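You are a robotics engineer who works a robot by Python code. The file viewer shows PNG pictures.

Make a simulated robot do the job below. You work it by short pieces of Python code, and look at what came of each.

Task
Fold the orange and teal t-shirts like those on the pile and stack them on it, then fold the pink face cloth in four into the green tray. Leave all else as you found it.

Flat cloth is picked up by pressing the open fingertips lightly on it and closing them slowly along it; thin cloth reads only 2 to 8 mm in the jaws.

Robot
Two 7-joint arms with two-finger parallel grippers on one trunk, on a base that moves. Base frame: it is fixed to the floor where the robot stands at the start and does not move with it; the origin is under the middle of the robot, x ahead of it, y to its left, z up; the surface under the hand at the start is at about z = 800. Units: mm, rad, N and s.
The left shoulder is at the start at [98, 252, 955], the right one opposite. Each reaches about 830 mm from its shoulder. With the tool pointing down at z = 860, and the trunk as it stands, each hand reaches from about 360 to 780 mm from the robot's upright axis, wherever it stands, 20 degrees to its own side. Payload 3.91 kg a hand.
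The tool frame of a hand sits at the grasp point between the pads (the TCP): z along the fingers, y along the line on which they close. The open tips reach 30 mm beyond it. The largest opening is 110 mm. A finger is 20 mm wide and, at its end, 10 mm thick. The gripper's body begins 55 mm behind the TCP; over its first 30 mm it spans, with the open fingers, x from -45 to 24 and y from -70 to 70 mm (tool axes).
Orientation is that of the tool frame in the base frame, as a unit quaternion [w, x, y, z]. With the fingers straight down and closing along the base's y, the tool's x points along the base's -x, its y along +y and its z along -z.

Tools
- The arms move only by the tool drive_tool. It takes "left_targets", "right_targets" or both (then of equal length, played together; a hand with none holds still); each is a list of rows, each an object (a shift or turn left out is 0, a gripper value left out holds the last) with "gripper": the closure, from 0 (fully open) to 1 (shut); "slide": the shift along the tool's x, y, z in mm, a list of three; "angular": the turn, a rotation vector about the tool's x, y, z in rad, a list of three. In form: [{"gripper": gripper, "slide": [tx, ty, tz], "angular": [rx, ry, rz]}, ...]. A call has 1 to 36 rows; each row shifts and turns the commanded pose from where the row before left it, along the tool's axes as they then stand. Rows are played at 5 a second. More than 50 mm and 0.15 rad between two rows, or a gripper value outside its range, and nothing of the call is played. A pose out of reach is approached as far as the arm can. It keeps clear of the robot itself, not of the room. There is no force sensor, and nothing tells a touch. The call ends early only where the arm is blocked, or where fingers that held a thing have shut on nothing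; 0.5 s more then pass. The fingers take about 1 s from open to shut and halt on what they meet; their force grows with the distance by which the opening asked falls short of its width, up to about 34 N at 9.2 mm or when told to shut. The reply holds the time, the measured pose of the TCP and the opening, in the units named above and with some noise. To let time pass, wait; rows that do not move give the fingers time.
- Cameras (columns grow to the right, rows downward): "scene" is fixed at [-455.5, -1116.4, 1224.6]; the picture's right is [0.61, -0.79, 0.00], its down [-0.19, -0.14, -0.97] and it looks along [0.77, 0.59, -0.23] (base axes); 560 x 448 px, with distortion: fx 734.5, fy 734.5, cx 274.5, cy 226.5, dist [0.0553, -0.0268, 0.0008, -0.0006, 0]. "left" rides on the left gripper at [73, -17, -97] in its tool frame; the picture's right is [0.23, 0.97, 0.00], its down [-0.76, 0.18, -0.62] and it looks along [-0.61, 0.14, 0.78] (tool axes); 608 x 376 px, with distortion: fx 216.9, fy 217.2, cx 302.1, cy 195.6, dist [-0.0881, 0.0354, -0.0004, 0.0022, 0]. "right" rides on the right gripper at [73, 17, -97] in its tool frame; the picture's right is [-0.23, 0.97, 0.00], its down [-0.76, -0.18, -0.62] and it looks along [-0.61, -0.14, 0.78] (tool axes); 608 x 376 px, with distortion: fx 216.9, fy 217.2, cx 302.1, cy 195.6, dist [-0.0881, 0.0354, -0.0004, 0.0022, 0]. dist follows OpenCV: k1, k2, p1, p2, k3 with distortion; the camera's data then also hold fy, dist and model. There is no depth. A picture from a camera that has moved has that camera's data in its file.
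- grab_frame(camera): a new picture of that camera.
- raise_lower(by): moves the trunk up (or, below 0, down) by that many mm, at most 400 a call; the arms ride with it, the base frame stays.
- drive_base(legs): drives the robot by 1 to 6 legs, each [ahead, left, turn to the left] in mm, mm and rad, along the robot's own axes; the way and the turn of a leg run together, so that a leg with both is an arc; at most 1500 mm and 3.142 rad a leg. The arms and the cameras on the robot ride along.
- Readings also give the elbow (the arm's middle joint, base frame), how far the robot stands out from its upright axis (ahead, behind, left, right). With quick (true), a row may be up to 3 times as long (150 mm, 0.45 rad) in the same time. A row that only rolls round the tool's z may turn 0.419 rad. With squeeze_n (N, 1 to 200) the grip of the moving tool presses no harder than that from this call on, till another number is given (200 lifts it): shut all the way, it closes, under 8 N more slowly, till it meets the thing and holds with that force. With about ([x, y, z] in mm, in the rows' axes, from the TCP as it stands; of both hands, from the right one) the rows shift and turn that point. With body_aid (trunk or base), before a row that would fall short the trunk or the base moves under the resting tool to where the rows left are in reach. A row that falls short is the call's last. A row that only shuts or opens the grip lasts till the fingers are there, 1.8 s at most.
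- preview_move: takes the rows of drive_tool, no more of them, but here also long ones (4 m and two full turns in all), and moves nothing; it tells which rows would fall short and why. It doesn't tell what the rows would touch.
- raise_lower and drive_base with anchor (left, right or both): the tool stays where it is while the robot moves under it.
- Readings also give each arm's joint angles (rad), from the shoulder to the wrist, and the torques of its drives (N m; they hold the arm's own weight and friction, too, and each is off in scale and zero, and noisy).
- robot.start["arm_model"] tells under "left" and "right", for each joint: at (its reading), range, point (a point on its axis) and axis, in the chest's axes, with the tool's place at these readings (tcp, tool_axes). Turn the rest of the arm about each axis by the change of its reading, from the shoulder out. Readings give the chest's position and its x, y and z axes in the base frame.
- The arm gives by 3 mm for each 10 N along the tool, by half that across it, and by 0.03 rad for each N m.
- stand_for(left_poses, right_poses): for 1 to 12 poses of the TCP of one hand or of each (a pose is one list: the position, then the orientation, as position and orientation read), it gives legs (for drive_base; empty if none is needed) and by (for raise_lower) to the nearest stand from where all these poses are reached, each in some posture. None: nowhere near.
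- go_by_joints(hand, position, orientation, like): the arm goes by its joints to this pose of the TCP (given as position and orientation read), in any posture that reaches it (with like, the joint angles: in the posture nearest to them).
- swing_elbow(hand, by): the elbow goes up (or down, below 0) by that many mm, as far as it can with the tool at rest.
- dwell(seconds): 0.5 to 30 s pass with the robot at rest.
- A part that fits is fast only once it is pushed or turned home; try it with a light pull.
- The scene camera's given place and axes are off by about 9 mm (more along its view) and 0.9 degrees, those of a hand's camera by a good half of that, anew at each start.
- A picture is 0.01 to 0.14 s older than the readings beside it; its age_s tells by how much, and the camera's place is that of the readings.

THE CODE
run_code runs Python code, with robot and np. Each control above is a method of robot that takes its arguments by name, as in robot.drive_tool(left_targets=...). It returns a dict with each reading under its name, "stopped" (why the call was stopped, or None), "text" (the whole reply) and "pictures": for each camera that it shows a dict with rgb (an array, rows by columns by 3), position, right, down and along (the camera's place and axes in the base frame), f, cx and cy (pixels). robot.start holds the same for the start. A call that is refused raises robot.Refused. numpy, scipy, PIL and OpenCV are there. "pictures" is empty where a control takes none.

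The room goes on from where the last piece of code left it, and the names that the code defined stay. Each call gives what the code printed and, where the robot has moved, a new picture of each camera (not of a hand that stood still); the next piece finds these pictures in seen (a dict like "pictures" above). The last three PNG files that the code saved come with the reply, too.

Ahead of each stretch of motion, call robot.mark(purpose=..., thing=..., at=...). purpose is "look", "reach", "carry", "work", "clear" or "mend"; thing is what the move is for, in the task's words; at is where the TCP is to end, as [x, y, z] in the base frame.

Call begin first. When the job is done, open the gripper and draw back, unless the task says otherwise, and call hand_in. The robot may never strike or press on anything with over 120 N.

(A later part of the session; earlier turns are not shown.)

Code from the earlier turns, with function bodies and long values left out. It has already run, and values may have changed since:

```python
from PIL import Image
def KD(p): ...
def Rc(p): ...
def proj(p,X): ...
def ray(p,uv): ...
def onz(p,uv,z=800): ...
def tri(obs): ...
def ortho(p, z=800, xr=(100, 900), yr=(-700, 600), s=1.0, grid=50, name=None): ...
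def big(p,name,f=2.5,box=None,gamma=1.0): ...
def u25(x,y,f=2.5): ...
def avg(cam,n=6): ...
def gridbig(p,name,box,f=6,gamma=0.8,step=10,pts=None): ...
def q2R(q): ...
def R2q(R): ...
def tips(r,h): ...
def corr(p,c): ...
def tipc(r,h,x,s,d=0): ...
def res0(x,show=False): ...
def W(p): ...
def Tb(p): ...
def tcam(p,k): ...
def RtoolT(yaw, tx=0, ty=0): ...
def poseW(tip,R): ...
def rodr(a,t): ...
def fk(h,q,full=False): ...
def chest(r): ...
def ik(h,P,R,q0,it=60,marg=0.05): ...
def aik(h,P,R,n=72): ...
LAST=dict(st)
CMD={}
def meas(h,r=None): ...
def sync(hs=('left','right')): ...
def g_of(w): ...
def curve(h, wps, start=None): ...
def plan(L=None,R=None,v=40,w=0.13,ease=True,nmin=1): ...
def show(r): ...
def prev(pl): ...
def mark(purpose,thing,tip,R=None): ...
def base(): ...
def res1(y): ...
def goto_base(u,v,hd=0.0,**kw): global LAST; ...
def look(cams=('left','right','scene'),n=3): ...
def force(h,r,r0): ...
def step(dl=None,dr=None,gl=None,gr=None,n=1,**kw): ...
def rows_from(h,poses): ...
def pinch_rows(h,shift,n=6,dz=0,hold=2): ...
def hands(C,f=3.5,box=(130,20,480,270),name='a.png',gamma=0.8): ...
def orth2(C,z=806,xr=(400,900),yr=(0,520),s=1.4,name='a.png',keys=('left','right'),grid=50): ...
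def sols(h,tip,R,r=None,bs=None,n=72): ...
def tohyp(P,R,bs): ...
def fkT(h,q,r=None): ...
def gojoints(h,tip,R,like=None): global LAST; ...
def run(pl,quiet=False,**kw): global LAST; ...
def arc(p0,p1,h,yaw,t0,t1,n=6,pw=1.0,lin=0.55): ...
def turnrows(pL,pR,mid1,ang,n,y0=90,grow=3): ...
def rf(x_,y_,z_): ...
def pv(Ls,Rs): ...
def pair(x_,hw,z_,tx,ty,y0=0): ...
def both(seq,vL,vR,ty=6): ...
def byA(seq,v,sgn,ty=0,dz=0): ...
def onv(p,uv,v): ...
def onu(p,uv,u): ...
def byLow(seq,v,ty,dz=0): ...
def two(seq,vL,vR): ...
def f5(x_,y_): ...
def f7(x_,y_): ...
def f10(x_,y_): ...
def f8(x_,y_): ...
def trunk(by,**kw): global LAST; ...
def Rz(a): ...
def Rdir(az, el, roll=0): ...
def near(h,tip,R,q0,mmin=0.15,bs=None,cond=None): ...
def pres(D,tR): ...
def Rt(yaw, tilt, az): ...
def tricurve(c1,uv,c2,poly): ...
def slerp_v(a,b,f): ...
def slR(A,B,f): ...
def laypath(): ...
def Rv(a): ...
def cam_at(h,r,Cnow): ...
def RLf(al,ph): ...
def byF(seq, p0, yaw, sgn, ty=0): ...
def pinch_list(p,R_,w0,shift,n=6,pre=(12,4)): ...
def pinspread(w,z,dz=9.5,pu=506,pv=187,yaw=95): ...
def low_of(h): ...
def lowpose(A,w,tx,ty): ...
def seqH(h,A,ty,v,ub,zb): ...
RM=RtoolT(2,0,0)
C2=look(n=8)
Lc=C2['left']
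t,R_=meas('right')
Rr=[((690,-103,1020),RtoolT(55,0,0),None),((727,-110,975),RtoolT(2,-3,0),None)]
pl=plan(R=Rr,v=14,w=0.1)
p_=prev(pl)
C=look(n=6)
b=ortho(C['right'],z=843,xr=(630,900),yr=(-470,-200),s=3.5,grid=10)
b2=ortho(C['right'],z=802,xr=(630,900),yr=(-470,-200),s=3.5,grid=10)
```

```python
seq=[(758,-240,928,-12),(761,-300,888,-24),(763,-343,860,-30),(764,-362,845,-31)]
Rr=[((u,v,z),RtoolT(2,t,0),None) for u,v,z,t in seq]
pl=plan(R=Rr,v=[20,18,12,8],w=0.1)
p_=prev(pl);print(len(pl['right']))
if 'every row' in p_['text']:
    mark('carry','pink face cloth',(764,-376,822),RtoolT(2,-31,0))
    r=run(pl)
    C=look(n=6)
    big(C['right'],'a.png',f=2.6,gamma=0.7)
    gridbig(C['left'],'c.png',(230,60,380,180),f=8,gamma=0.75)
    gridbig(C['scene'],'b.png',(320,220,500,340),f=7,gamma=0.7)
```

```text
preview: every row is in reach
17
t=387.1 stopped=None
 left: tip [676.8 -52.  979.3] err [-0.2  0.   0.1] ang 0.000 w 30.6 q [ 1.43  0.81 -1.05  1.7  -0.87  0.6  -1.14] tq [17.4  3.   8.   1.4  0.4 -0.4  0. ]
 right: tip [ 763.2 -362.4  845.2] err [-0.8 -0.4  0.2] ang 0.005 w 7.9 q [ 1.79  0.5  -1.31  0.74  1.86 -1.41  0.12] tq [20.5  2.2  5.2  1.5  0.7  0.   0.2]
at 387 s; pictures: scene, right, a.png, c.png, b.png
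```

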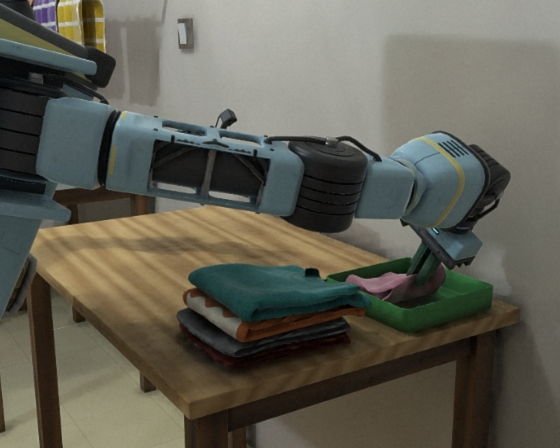

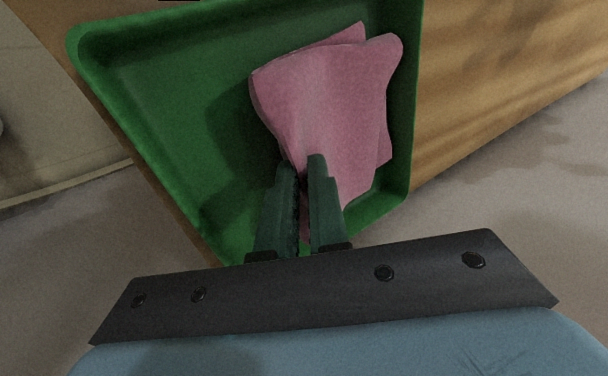

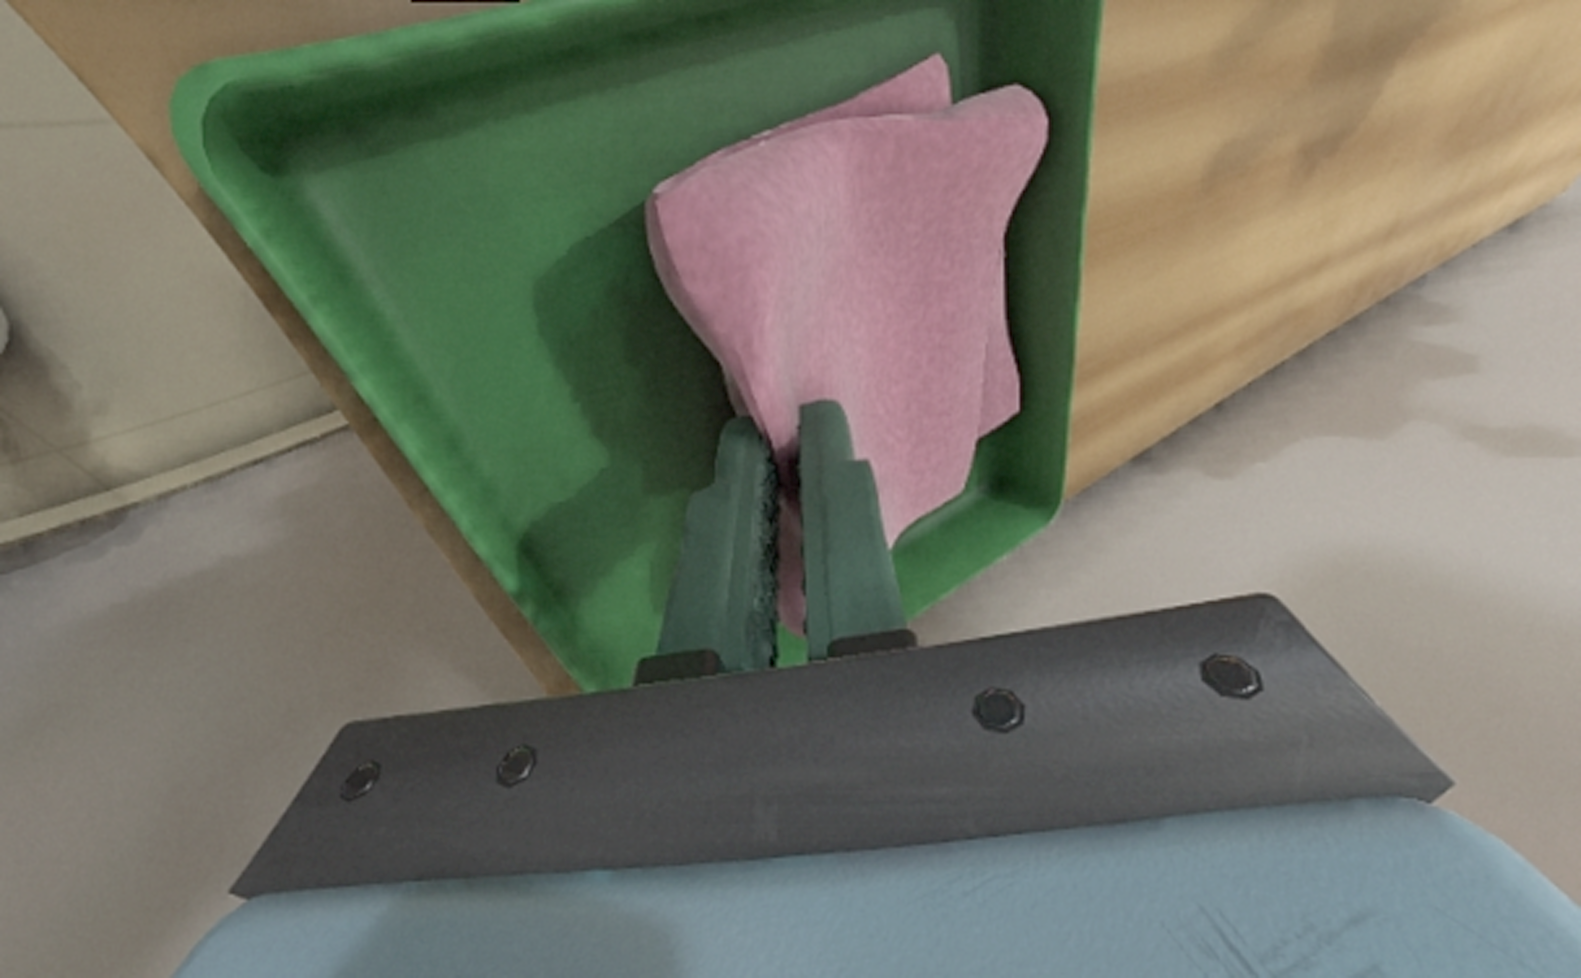

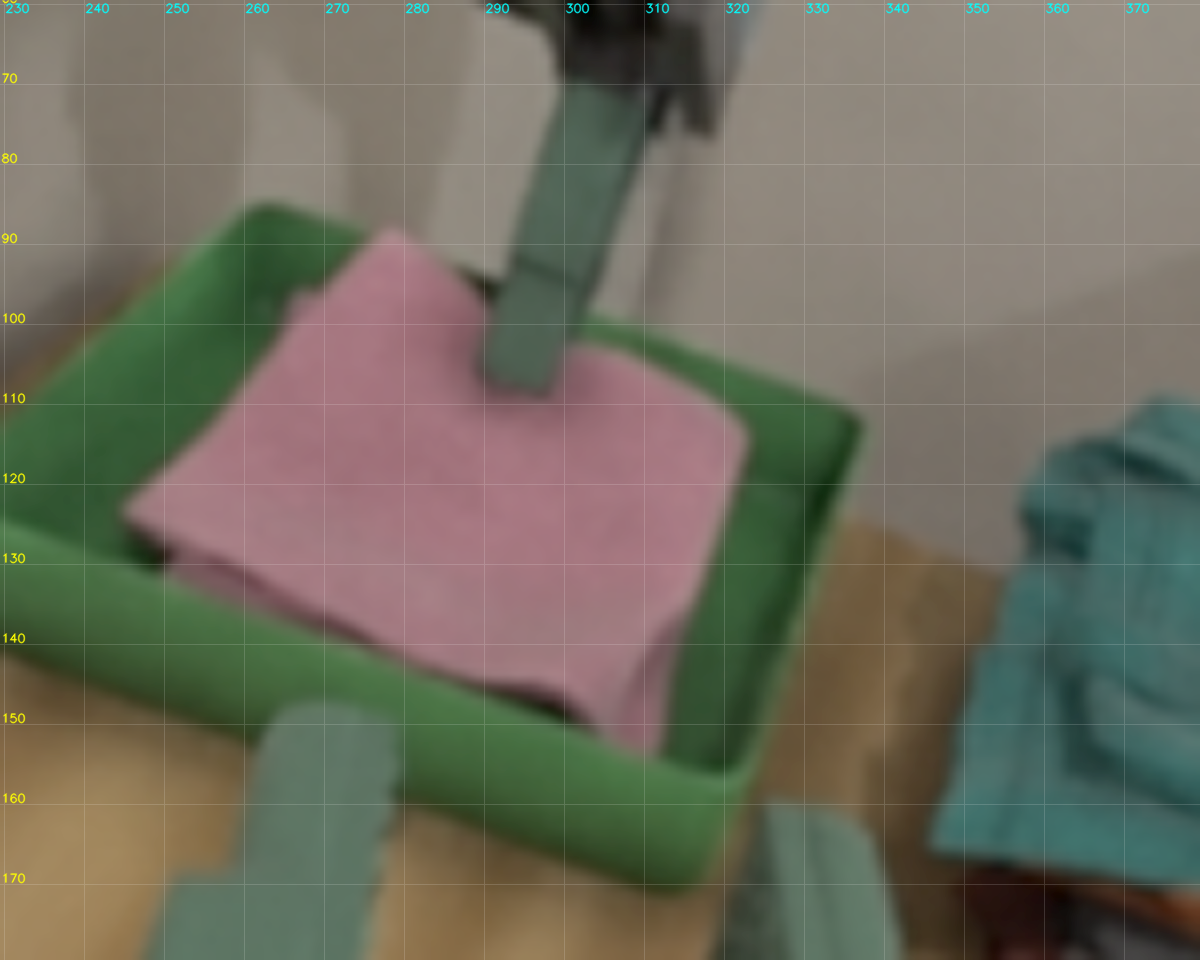

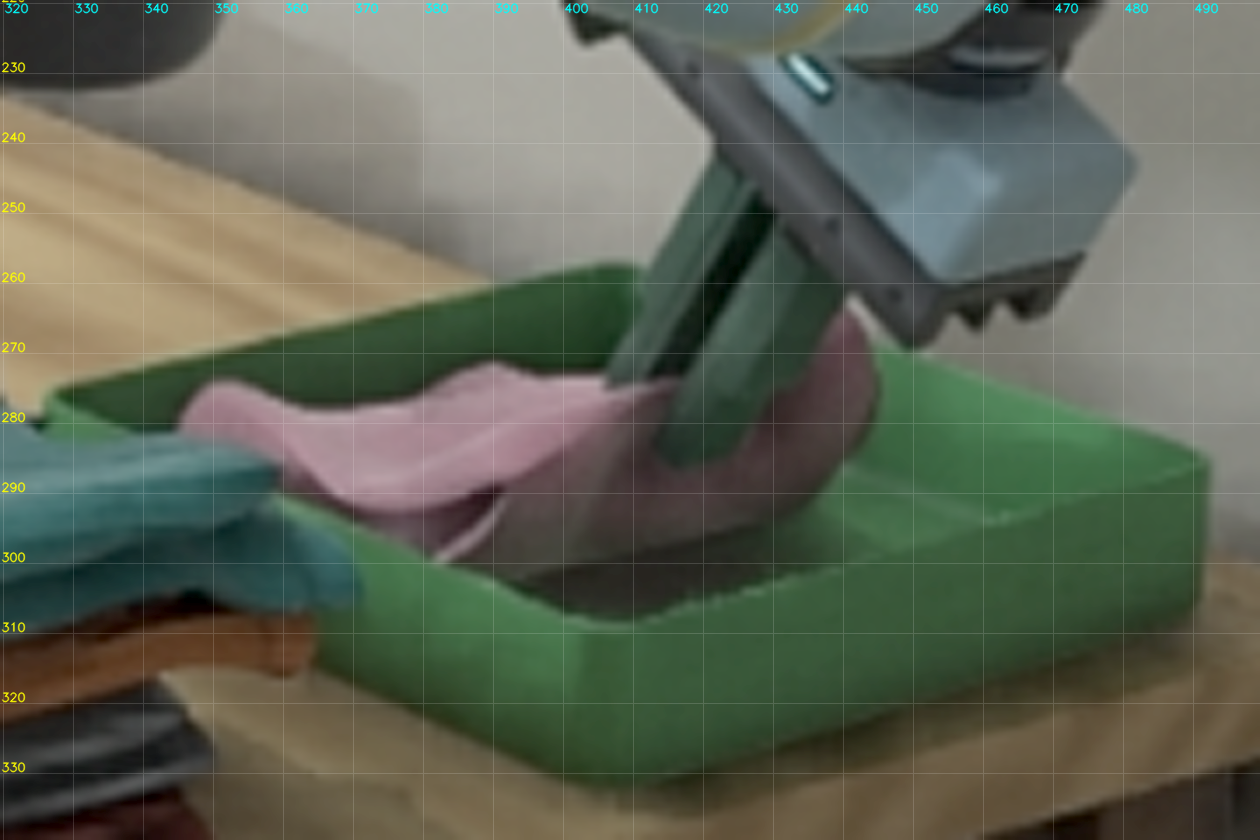

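```python
seq=[(765,-376,833,-32),(765,-384,819,-33)]
Rr=[((u,v,z),RtoolT(2,t,0),None) for u,v,z,t in seq]
pl=plan(R=Rr,v=8,w=0.1)
p_=prev(pl);print(len(pl['right']))
if 'every row' in p_['text']:
    mark('carry','pink face cloth',(765,-384,819),RtoolT(2,-33,0))
    r=run(pl)
    C=look(n=6)
    big(C['right'],'a.png',f=2.6,gamma=0.7)
    gridbig(C['left'],'c.png',(230,60,380,180),f=8,gamma=0.75)
    gridbig(C['scene'],'b.png',(320,220,500,340),f=7,gamma=0.7)
```

```text
preview: every row is in reach
6
t=388.8 stopped=None
 left: tip [676.7 -51.9 979.4] err [-0.3  0.1  0.2] ang 0.002 w 30.6 q [ 1.43  0.81 -1.05  1.7  -0.87  0.6  -1.14] tq [17.2  3.1  8.   1.3  0.4 -0.3  0. ]
 right: tip [ 764.8 -383.9  820.2] err [-0.2  0.1  1.2] ang 0.004 w 7.9 q [ 1.75  0.46 -1.28  0.57  1.88 -1.43 -0.03] tq [19.4  2.   3.5  1.4  0.6 -0.   0.1]
at 389 s; pictures: scene, right, a.png, c.png, b.png
```

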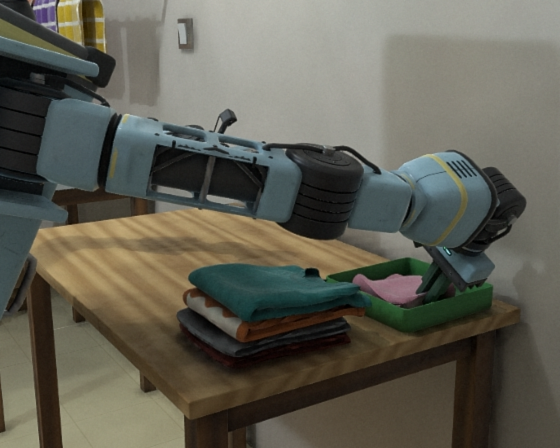

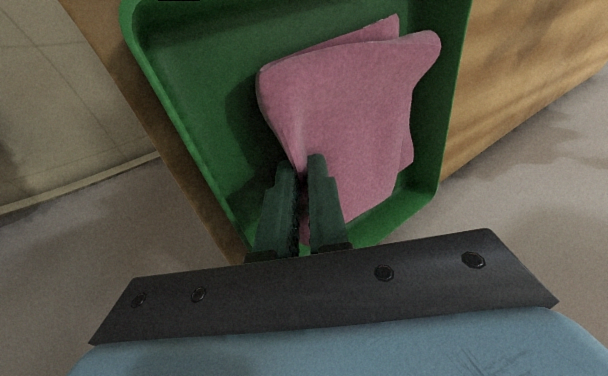

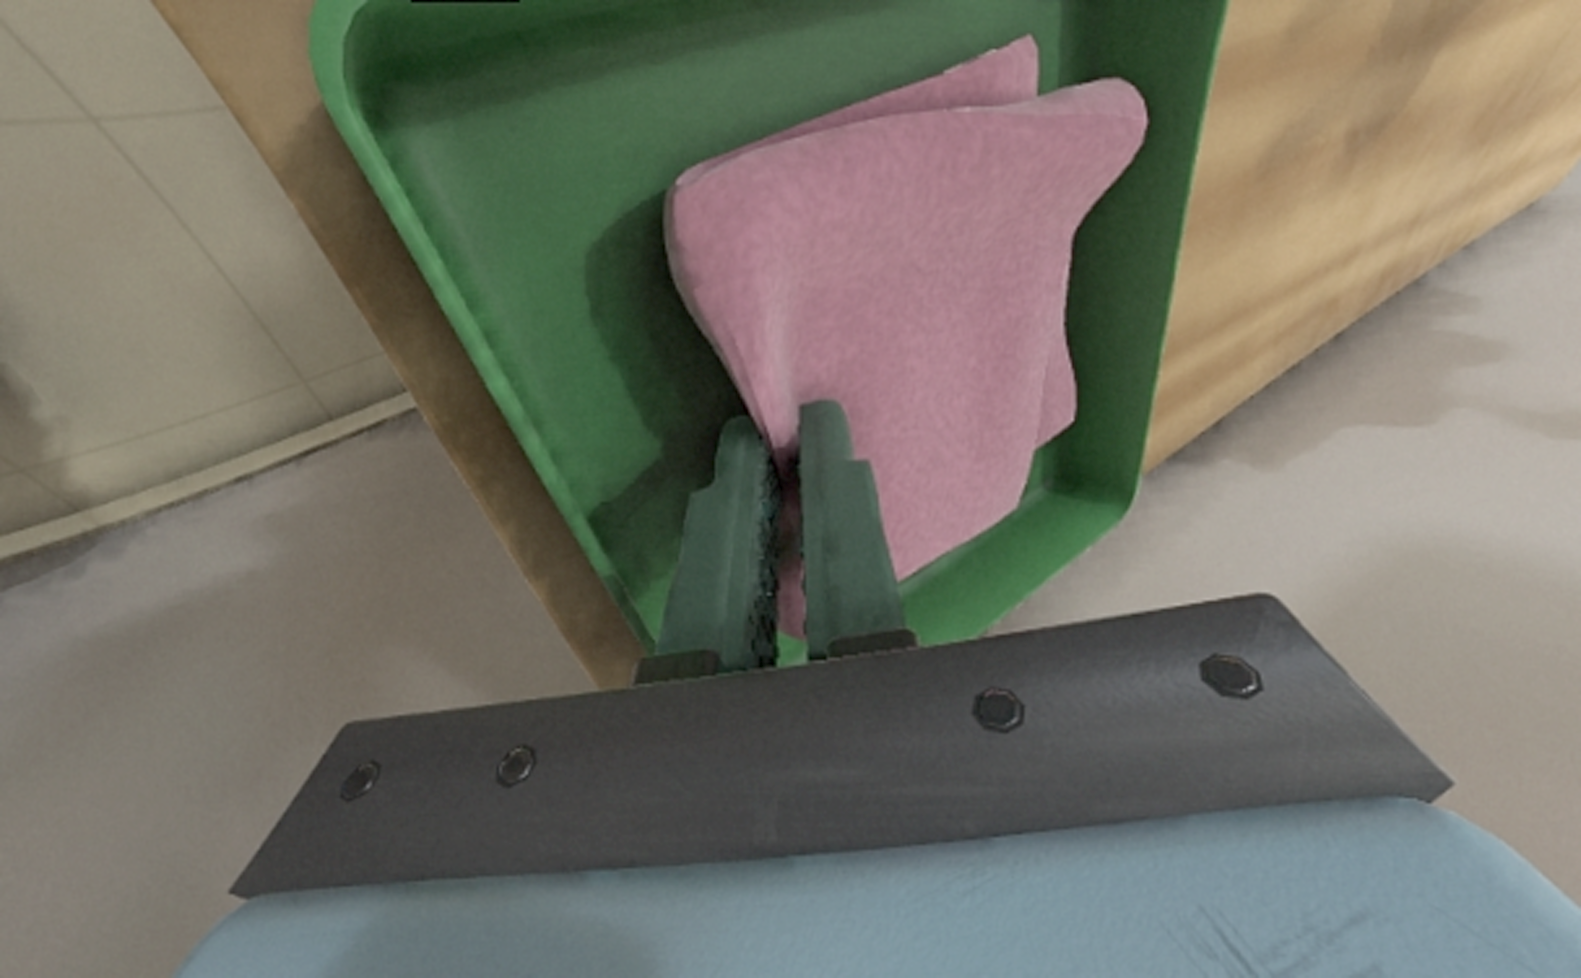

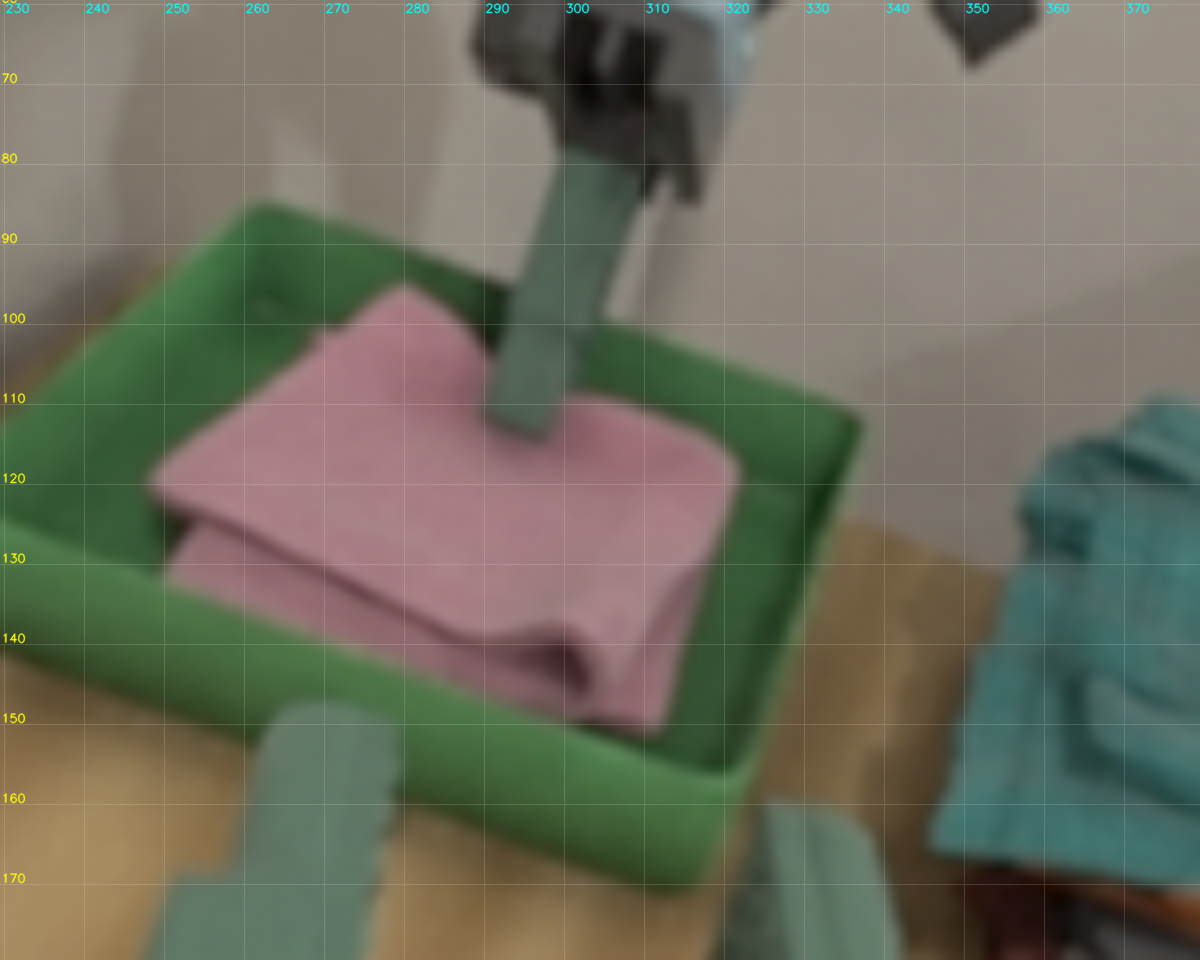

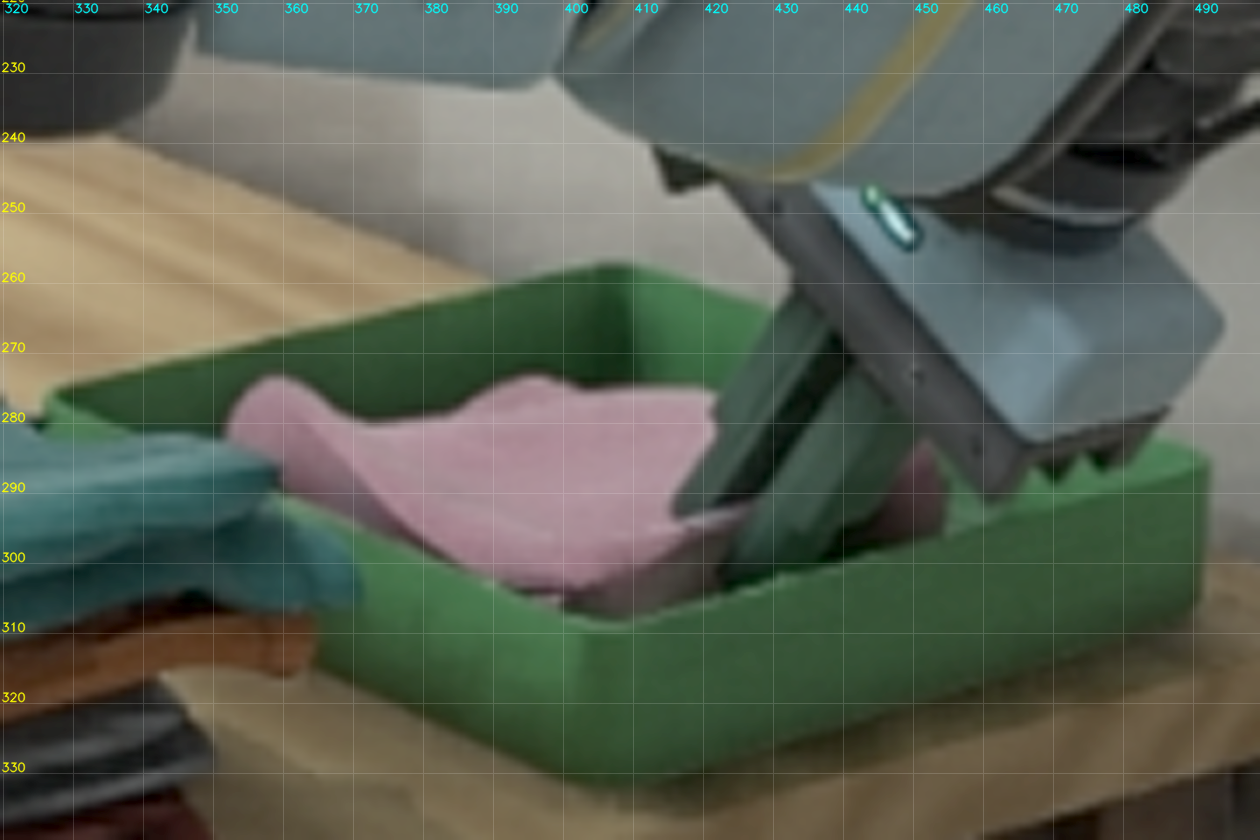

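```python
t0,R0=CMD['right'];y_=R0[:,1];z_=R0[:,2]
rows=[(t0+1.5*y_,R0,g_of(16)),(t0+4*y_-4*z_,R0,g_of(20)),(t0+4.5*y_-14*z_,R0,None),(t0+4.5*y_-28*z_,R0,None),
      (t0+9*y_-46*z_,RtoolT(2,-29,0),None),(np.array([765,-392,884.]),RtoolT(2,-22,0),None),(np.array([765,-376,900.]),RtoolT(2,-15,0),None),(np.array([765,-360,906.]),RtoolT(2,-8,0),None),(np.array([765,-352,907.]),RtoolT(2,-4,0),None)]
for a in rows: print(a[0].round(0))
pl={'right':rows};p_=prev(pl)
if 'every row' in p_['text']:
    mark('clear','pink face cloth',rows[-1][0],rows[-1][1])
    r=run(pl)
    C=look(n=6)
    big(C['right'],'a.png',f=2.6,gamma=0.7)
    gridbig(C['left'],'c.png',(230,60,380,180),f=8,gamma=0.75)
    gridbig(C['scene'],'b.png',(320,220,500,340),f=7,gamma=0.7)
```

```text
[ 765. -383.  820.]
[ 765. -383.  825.]
[ 765. -388.  833.]
[ 765. -395.  845.]
[ 766. -401.  862.]
[ 765. -392.  884.]
[ 765. -376.  900.]
[ 765. -360.  906.]
[ 765. -352.  907.]
preview: every row is in reach
t=391.1 stopped=None
 left: tip [676.7 -52.1 979.3] err [-0.3 -0.1  0.1] ang 0.000 w 30.6 q [ 1.43  0.81 -1.05  1.7  -0.86  0.6  -1.14] tq [17.8  3.7  8.   1.6  0.4 -0.3  0. ]
 right: tip [ 765.1 -352.   907.1] err [0.1 0.  0.1] ang 0.004 w 19.8 q [ 2.    0.42 -1.51  0.91  1.58 -1.55  0.46] tq [21.5  1.4  6.1  0.8  0.3 -0.1  0.2]
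at 391 s; pictures: scene, right, a.png, c.png, b.png
```

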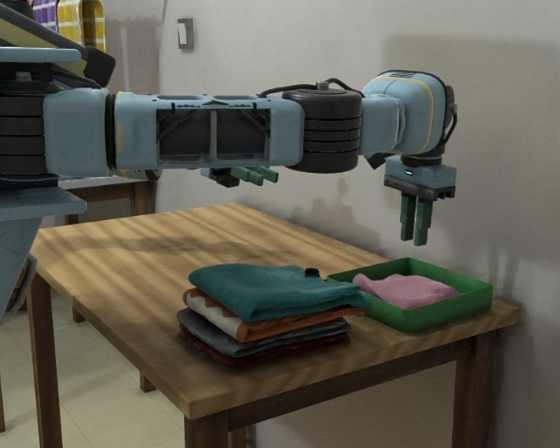

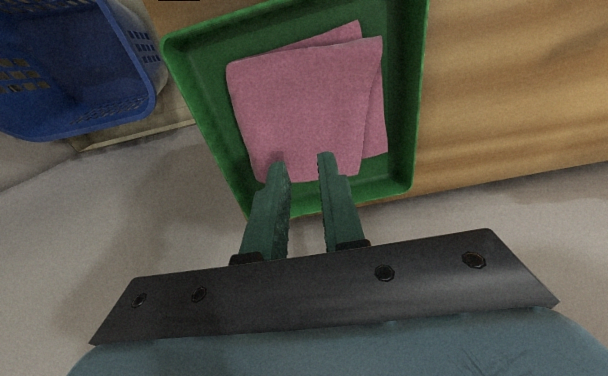

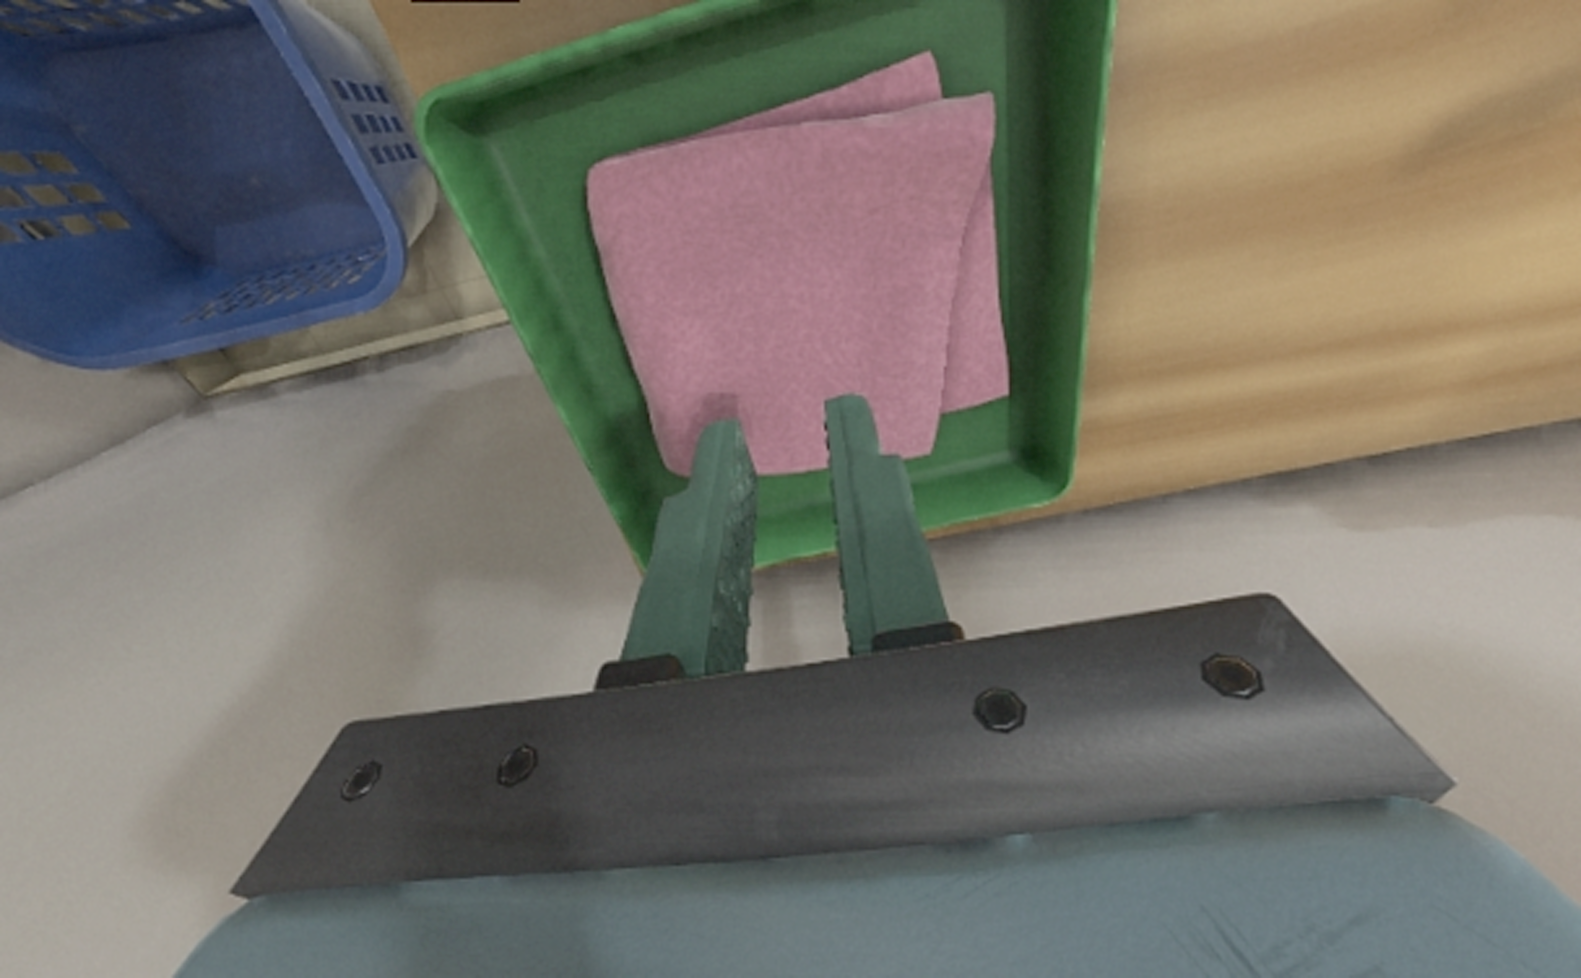

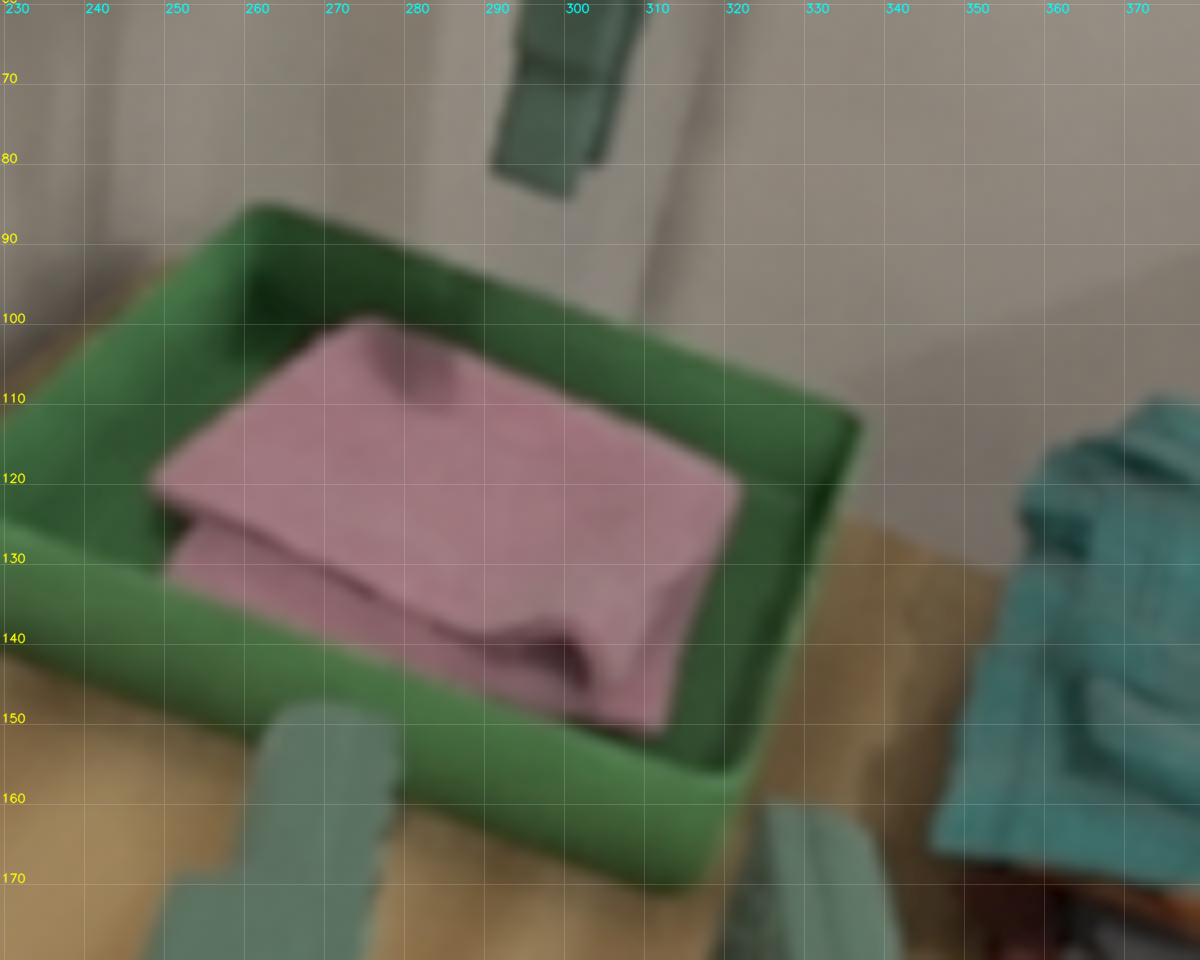

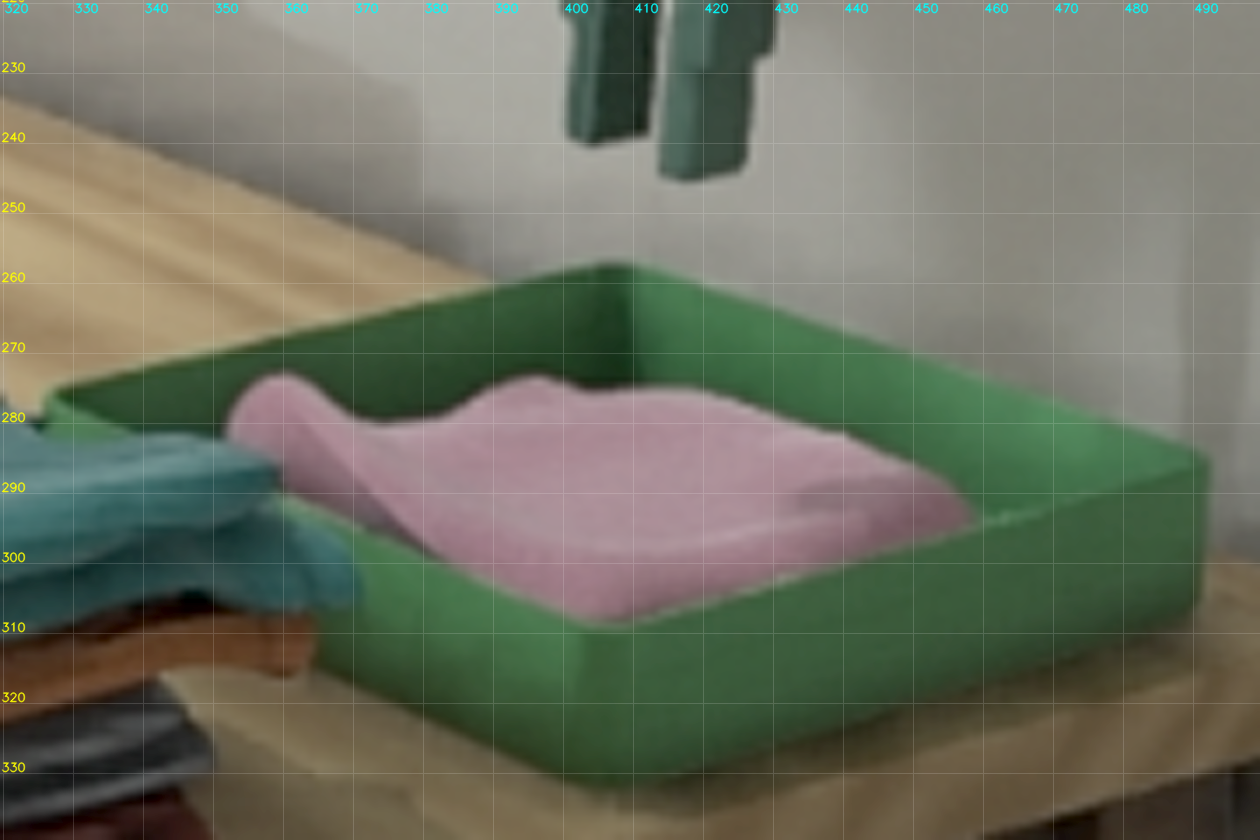

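```python
C=look(n=10)
Rc_,Lc,S=C['right'],C['left'],C['scene']
pts={'top free corner':[(Rc_,(358,174.5)),(Lc,(248,119.5))],
 'top fold1 end':[(Rc_,(381.5,36.5)),(Lc,(300,137.5))],
 'bottom fold1 end':[(Rc_,(358,20)),(Lc,(312,151))],
 'centre corner':[(Rc_,(227,64)),(Lc,(322,120))],
 'outer crest free':[(Rc_,(257,180)),(Lc,(275,99.5))]}
for k,o in pts.items(): X,e=tri(o);print(k,X.round(0),e)
print('inner corner',[onz(Rc_,(387.5,152),z).round(0) for z in (808,815,822)])
b=ortho(Rc_,z=820,xr=(660,880),yr=(-440,-230),s=5,grid=10)
Image.fromarray((255*(b/255.)**0.7).astype(np.uint8)).save('b.png')
gridbig(Rc_,'a.png',(215,10,400,195),f=6.5,gamma=0.8)
```

```text
top free corner [ 830. -297.  832.] [1.4, 1.4]
top fold1 end [ 711. -279.  849.] [6.3, 6.3]
bottom fold1 end [ 690. -290.  823.] [1.7, 1.7]
centre corner [ 699. -396.  837.] [1.4, 1.4]
outer crest free [ 814. -406.  835.] [4.5, 4.5]
inner corner [array([ 822., -256.,  808.]), array([ 818., -259.,  815.]), array([ 814., -262.,  822.])]
at 391 s; pictures: b.png, a.png
```

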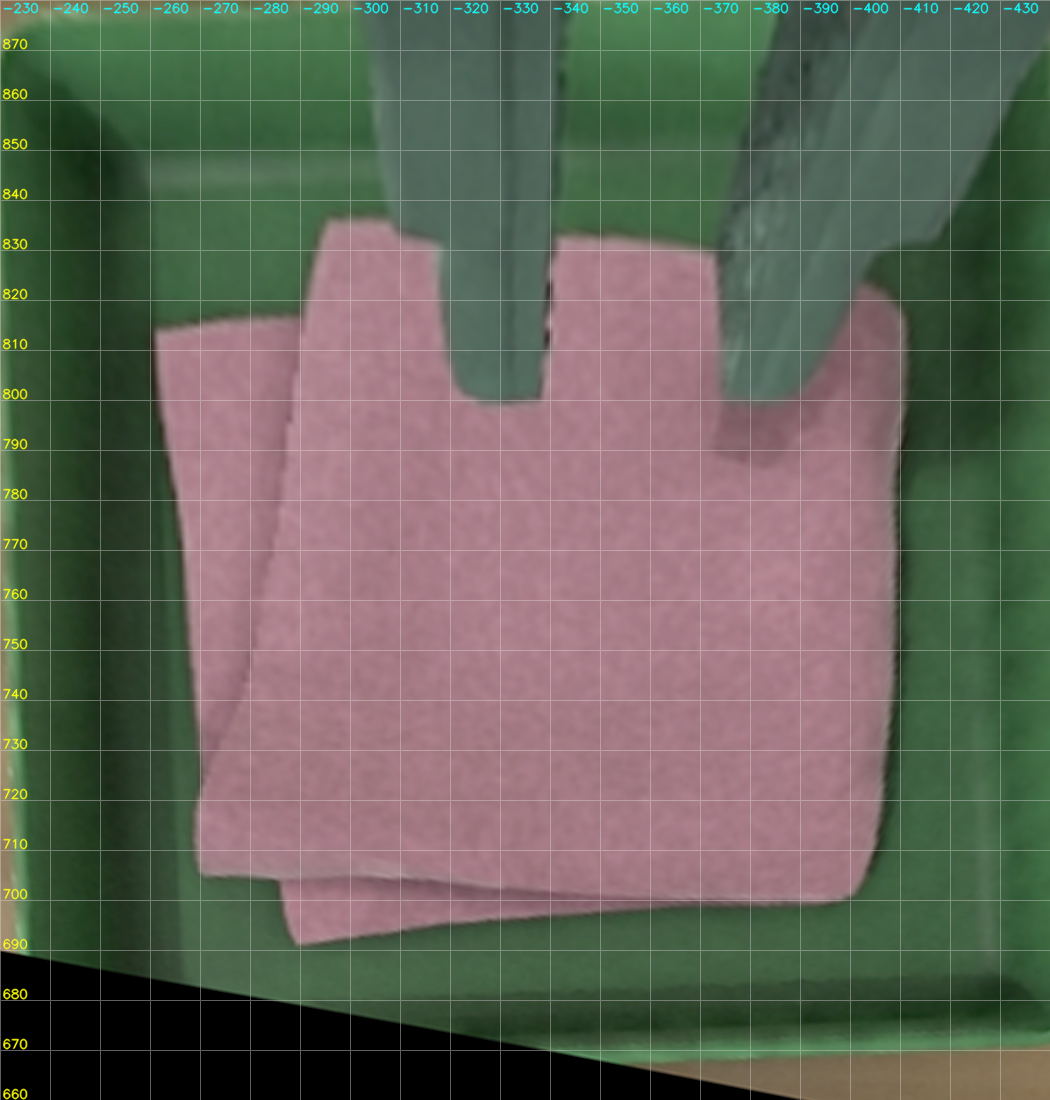

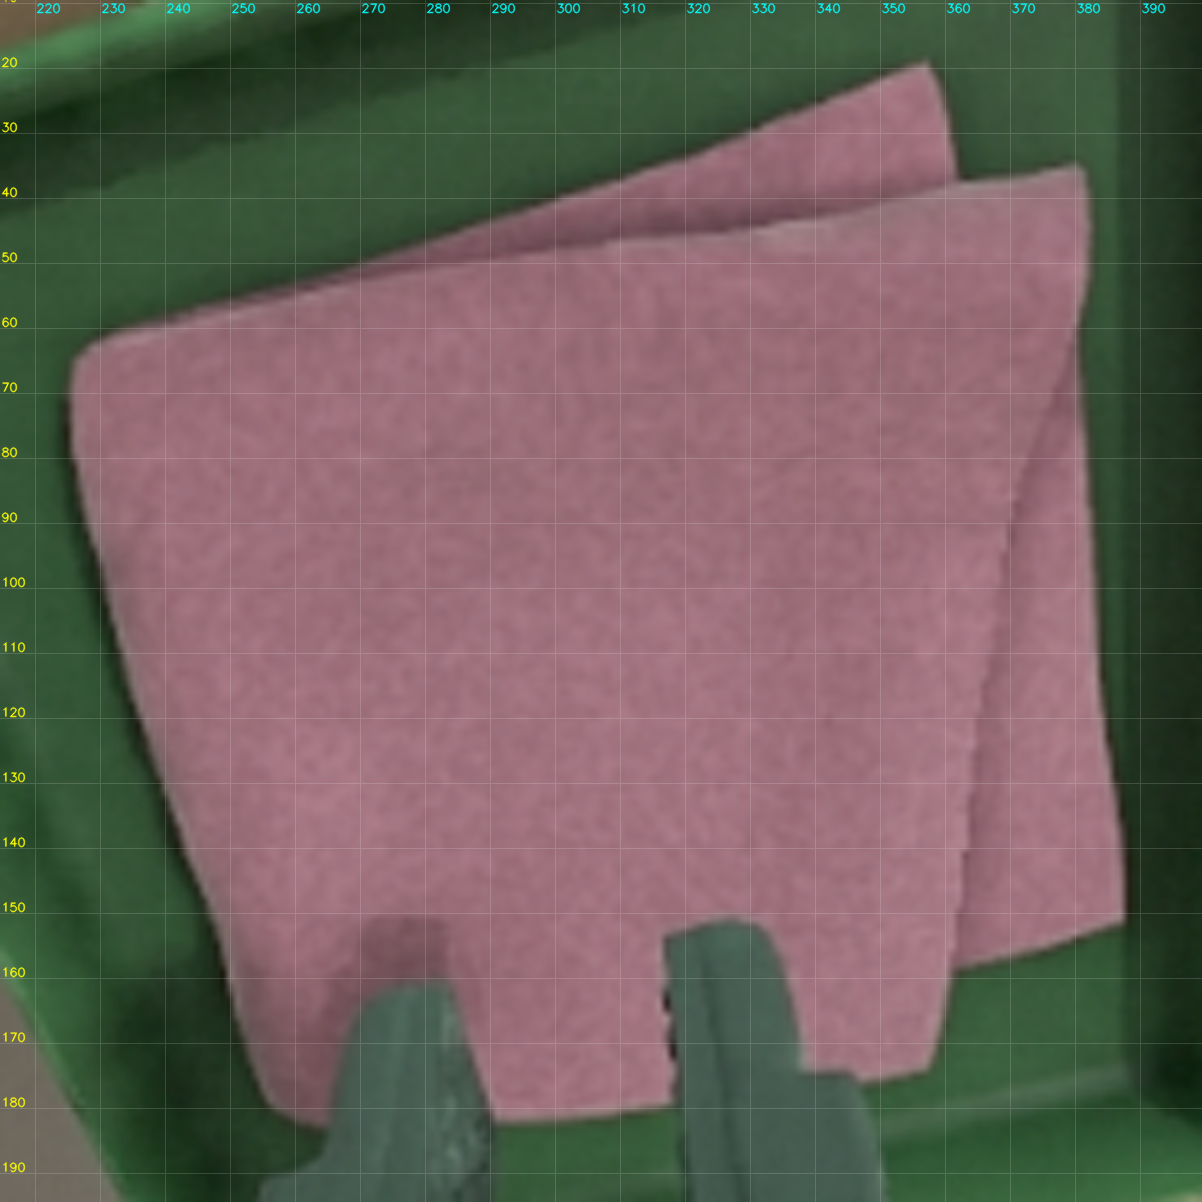

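```python
qL=np.array(LAST['left_joint angles']);qR=np.array(LAST['right_joint angles'])
print(Tb(LAST['chest position']).round(0),LAST['trunk travel left (down, up)'],LAST.get('stands out'), [k for k in LAST.keys()])
tipc=np.array([827,-312,824.])
for bs in [None,(104,-200,0),(104,-260,0)]:
  for dz in (0,-100):
    for roll in (-90,90):
        s=f'{bs} {dz} roll{roll}'
        for az,el in [(-45,38),(-60,38),(-75,38),(-90,38),(-60,48)]:
            q,m=near('left',tipc-[0,0,dz],Rdir(az,el,roll),qL,mmin=0.02,bs=bs)
            s+=f' | {az},{el} '+('-' if q is None else f'{m:.2f} el{q[3]:.2f} q7 {q[6]:.1f}')
        print(s)
```

```text
[ 147. -126. 1143.] [-397.0, 117.0] [720.0, 290.0, 550.0, 430.0] ['stopped', 'text', 'clock', 'left_position', 'left_orientation', 'left_gripper_width', 'left_joint angles', 'left_joint torques', 'left_elbow', 'right_position', 'right_orientation', 'right_gripper_width', 'right_joint angles', 'right_joint torques', 'right_elbow', "right joints allow a turn about the tool's z of", 'trunk travel left (down, up)', 'robot x, y, heading', 'stands out', 'chest position', 'chest axes', 'pictures']
None 0 roll-90 | -45,38 - | -60,38 - | -75,38 - | -90,38 - | -60,48 -
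None 0 roll90 | -45,38 - | -60,38 - | -75,38 - | -90,38 - | -60,48 -
None -100 roll-90 | -45,38 0.03 el0.61 q7 -1.7 | -60,38 - | -75,38 - | -90,38 - | -60,48 -
None -100 roll90 | -45,38 0.17 el0.61 q7 -1.5 | -60,38 - | -75,38 - | -90,38 - | -60,48 -
(104, -200, 0) 0 roll-90 | -45,38 0.28 el0.79 q7 -1.7 | -60,38 0.29 el0.49 q7 0.7 | -75,38 - | -90,38 - | -60,48 -
(104, -200, 0) 0 roll90 | -45,38 0.37 el0.79 q7 -1.4 | -60,38 0.28 el0.49 q7 -2.4 | -75,38 - | -90,38 - | -60,48 -
(104, -200, 0) -100 roll-90 | -45,38 0.34 el0.98 q7 -1.6 | -60,38 0.39 el0.77 q7 1.0 | -75,38 - | -90,38 - | -60,48 0.27 el0.53 q7 1.0
(104, -200, 0) -100 roll90 | -45,38 0.44 el0.98 q7 -1.3 | -60,38 0.41 el0.77 q7 -2.1 | -75,38 - | -90,38 - | -60,48 0.27 el0.53 q7 -2.1
(104, -260, 0) 0 roll-90 | -45,38 0.48 el0.98 q7 -1.7 | -60,38 0.49 el0.75 q7 0.7 | -75,38 - | -90,38 - | -60,48 0.40 el0.61 q7 0.9
(104, -260, 0) 0 roll90 | -45,38 0.56 el0.98 q7 -1.4 | -60,38 0.50 el0.75 q7 -2.3 | -75,38 - | -90,38 - | -60,48 0.40 el0.61 q7 -2.2
(104, -260, 0) -100 roll-90 | -45,38 0.53 el1.14 q7 -1.5 | -60,38 0.54 el0.95 q7 0.8 | -75,38 0.43 el0.53 q7 0.5 | -90,38 - | -60,48 0.48 el0.80 q7 1.1
(104, -260, 0) -100 roll90 | -45,38 0.62 el1.14 q7 -1.3 | -60,38 0.58 el0.95 q7 -2.0 | -75,38 0.36 el0.53 q7 -2.6 | -90,38 - | -60,48 0.48 el0.80 q7 -2.0
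at 391 s; pictures: none, as the robot has not moved
```

```python
for tp in [(827,-312,824),(812,-270,835),(800,-262,865)]:
  for yaw in (20,30,40,50):
    s=f'{tp} yaw {yaw}'
    for tx in (40,48,55):
        q,m=near('right',tp,RtoolT(yaw,tx),qR,mmin=0.02)
        s+=f' | {tx} '+('-' if q is None else f'{m:.2f} el{q[3]:.2f} d{np.linalg.norm(q-qR):.1f}')
    print(s)
print(RtoolT(35,48).round(2))
# heights along the top layer's trailing edge and second layer's far edge
polyL=[(248,120),(255,122),(262,125.5),(270,130),(278,134),(285,138),(291,139),(297,136.5),(302,139),(305,145)]
for uv in [(358,174.5),(361,155),(364,130),(368,100),(372,85),(378,68),(382,50)]:
    print(uv,tricurve(Rc_,uv,Lc,polyL))
for uv in [(362,158),(370,156.5),(380,153.5),(387,151.5)]:
    print('2nd',uv,tricurve(Rc_,uv,Lc,[(255,123.5),(252,127),(250,131.5),(248,135)]))
print('scene',tri([(S,(396,273.5)),(Rc_,(358,174.5))]))
```

```text
(827, -312, 824) yaw 20 | 40 - | 48 - | 55 -
(827, -312, 824) yaw 30 | 40 0.30 el0.45 d1.0 | 48 0.26 el0.43 d1.1 | 55 0.19 el0.34 d1.2
(827, -312, 824) yaw 40 | 40 0.47 el0.79 d0.9 | 48 0.44 el0.81 d0.9 | 55 0.40 el0.81 d1.0
(827, -312, 824) yaw 50 | 40 0.57 el0.98 d0.9 | 48 0.53 el1.03 d1.0 | 55 0.46 el1.04 d1.1
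(812, -270, 835) yaw 20 | 40 - | 48 - | 55 -
(812, -270, 835) yaw 30 | 40 0.25 el0.50 d1.0 | 48 0.19 el0.46 d1.1 | 55 0.12 el0.35 d1.2
(812, -270, 835) yaw 40 | 40 0.40 el0.82 d0.8 | 48 0.37 el0.83 d0.9 | 55 0.33 el0.82 d1.0
(812, -270, 835) yaw 50 | 40 0.51 el1.01 d0.9 | 48 0.49 el1.05 d1.0 | 55 0.46 el1.06 d1.1
(800, -262, 865) yaw 20 | 40 - | 48 - | 55 -
(800, -262, 865) yaw 30 | 40 0.32 el0.71 d0.8 | 48 0.27 el0.69 d0.9 | 55 0.22 el0.64 d1.0
(800, -262, 865) yaw 40 | 40 0.44 el0.94 d0.8 | 48 0.40 el0.96 d0.9 | 55 0.36 el0.96 d1.0
(800, -262, 865) yaw 50 | 40 0.54 el1.11 d0.8 | 48 0.51 el1.15 d0.9 | 55 0.48 el1.17 d1.0
[[-0.82 -0.38  0.43]
 [-0.57  0.55 -0.61]
 [ 0.   -0.74 -0.67]]
(358, 174.5) (array([ 828.7, -297.6,  831.8]), [0.0, 0.0], array([249.2, 120.4]))
(361, 155) (array([ 804.3, -294.2,  834. ]), [0.0, 0.0], array([259.7, 124.4]))
(364, 130) (array([ 778.8, -290.2,  832.9]), [0.1, 0.1], array([270.6, 130.3]))
(368, 100) (array([ 751.6, -285.7,  832.3]), [0.0, 0.0], array([282.6, 136.6]))
(372, 85) (array([ 739. , -282.8,  834.9]), [0.0, 0.0], array([288.3, 138.6]))
(378, 68) (array([ 724.9, -281.5,  845.7]), [0.0, 0.0], array([296.1, 136.9]))
(382, 50) (array([ 713.1, -279.2,  847.6]), [0.0, 0.0], array([301.8, 138.9]))
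2nd (362, 158) (array([ 822.4, -286.5,  809.2]), [0.0, 0.0], array([248.8, 133.5]))
2nd (370, 156.5) (array([ 818.7, -279.1,  815.6]), [0.0, 0.0], array([249. , 133.2]))
2nd (380, 153.5) (array([ 815.5, -269.1,  819.3]), [0.2, 0.2], array([248.2, 134.6]))
2nd (387, 151.5) (array([ 812.5, -262.9,  823.7]), [0.5, 0.5], array([248.2, 134.7]))
scene (array([ 802.832, -292.243,  841.5  ]), [18.7, 18.7])
at 391 s; pictures: none, as the robot has not moved
```

```python
print('near-right rim',tri([(Rc_,(162,41)),(Lc,(336.5,112))]),tri([(Rc_,(162,41)),(S,(407,308.5))]))
print('far-left rim',tri([(Rc_,(410,191)),(S,(408,257.5))]))
print('right tip in left cam',proj(Lc,meas('right')[0]+15*meas('right')[1][:,1]))
for X in [(829,-297.5,832),(832,-296,826),(816,-261,818),(804,-294,834),(712,-279,847),(699,-396,837)]: print(X,proj(S,np.array(X,float)).round(1))
print(tri([(Rc_,(381,50)),(S,(359.5,273.5))]))
print(tricurve(Rc_,(358,174.5),S,[(402,275),(412,274.5),(420,275),(430,279),(440,282)]))
CT=C
```

```text
near-right rim (array([ 675.59 , -430.263,  850.374]), [1.8, 1.8]) (array([ 676.581, -434.197,  841.381]), [0.0, 0.0])
far-left rim (array([ 855.594, -240.676,  841.937]), [1.7, 1.7])
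right tip in left cam [292.892  87.287]
(829, -297.5, 832) [419.5 273.1]
(832, -296, 826) [420.  275.9]
(816, -261, 818) [399.3 276.4]
(804, -294, 834) [407.3 273.9]
(712, -279, 847) [359.9 273.3]
(699, -396, 837) [401.  300.9]
(array([ 712.443, -278.888,  846.314]), [0.9, 0.9])
(array([ 831.3, -296.6,  827.8]), [0.1, 0.1], array([420., 275.]))
at 391 s; pictures: none, as the robot has not moved
```

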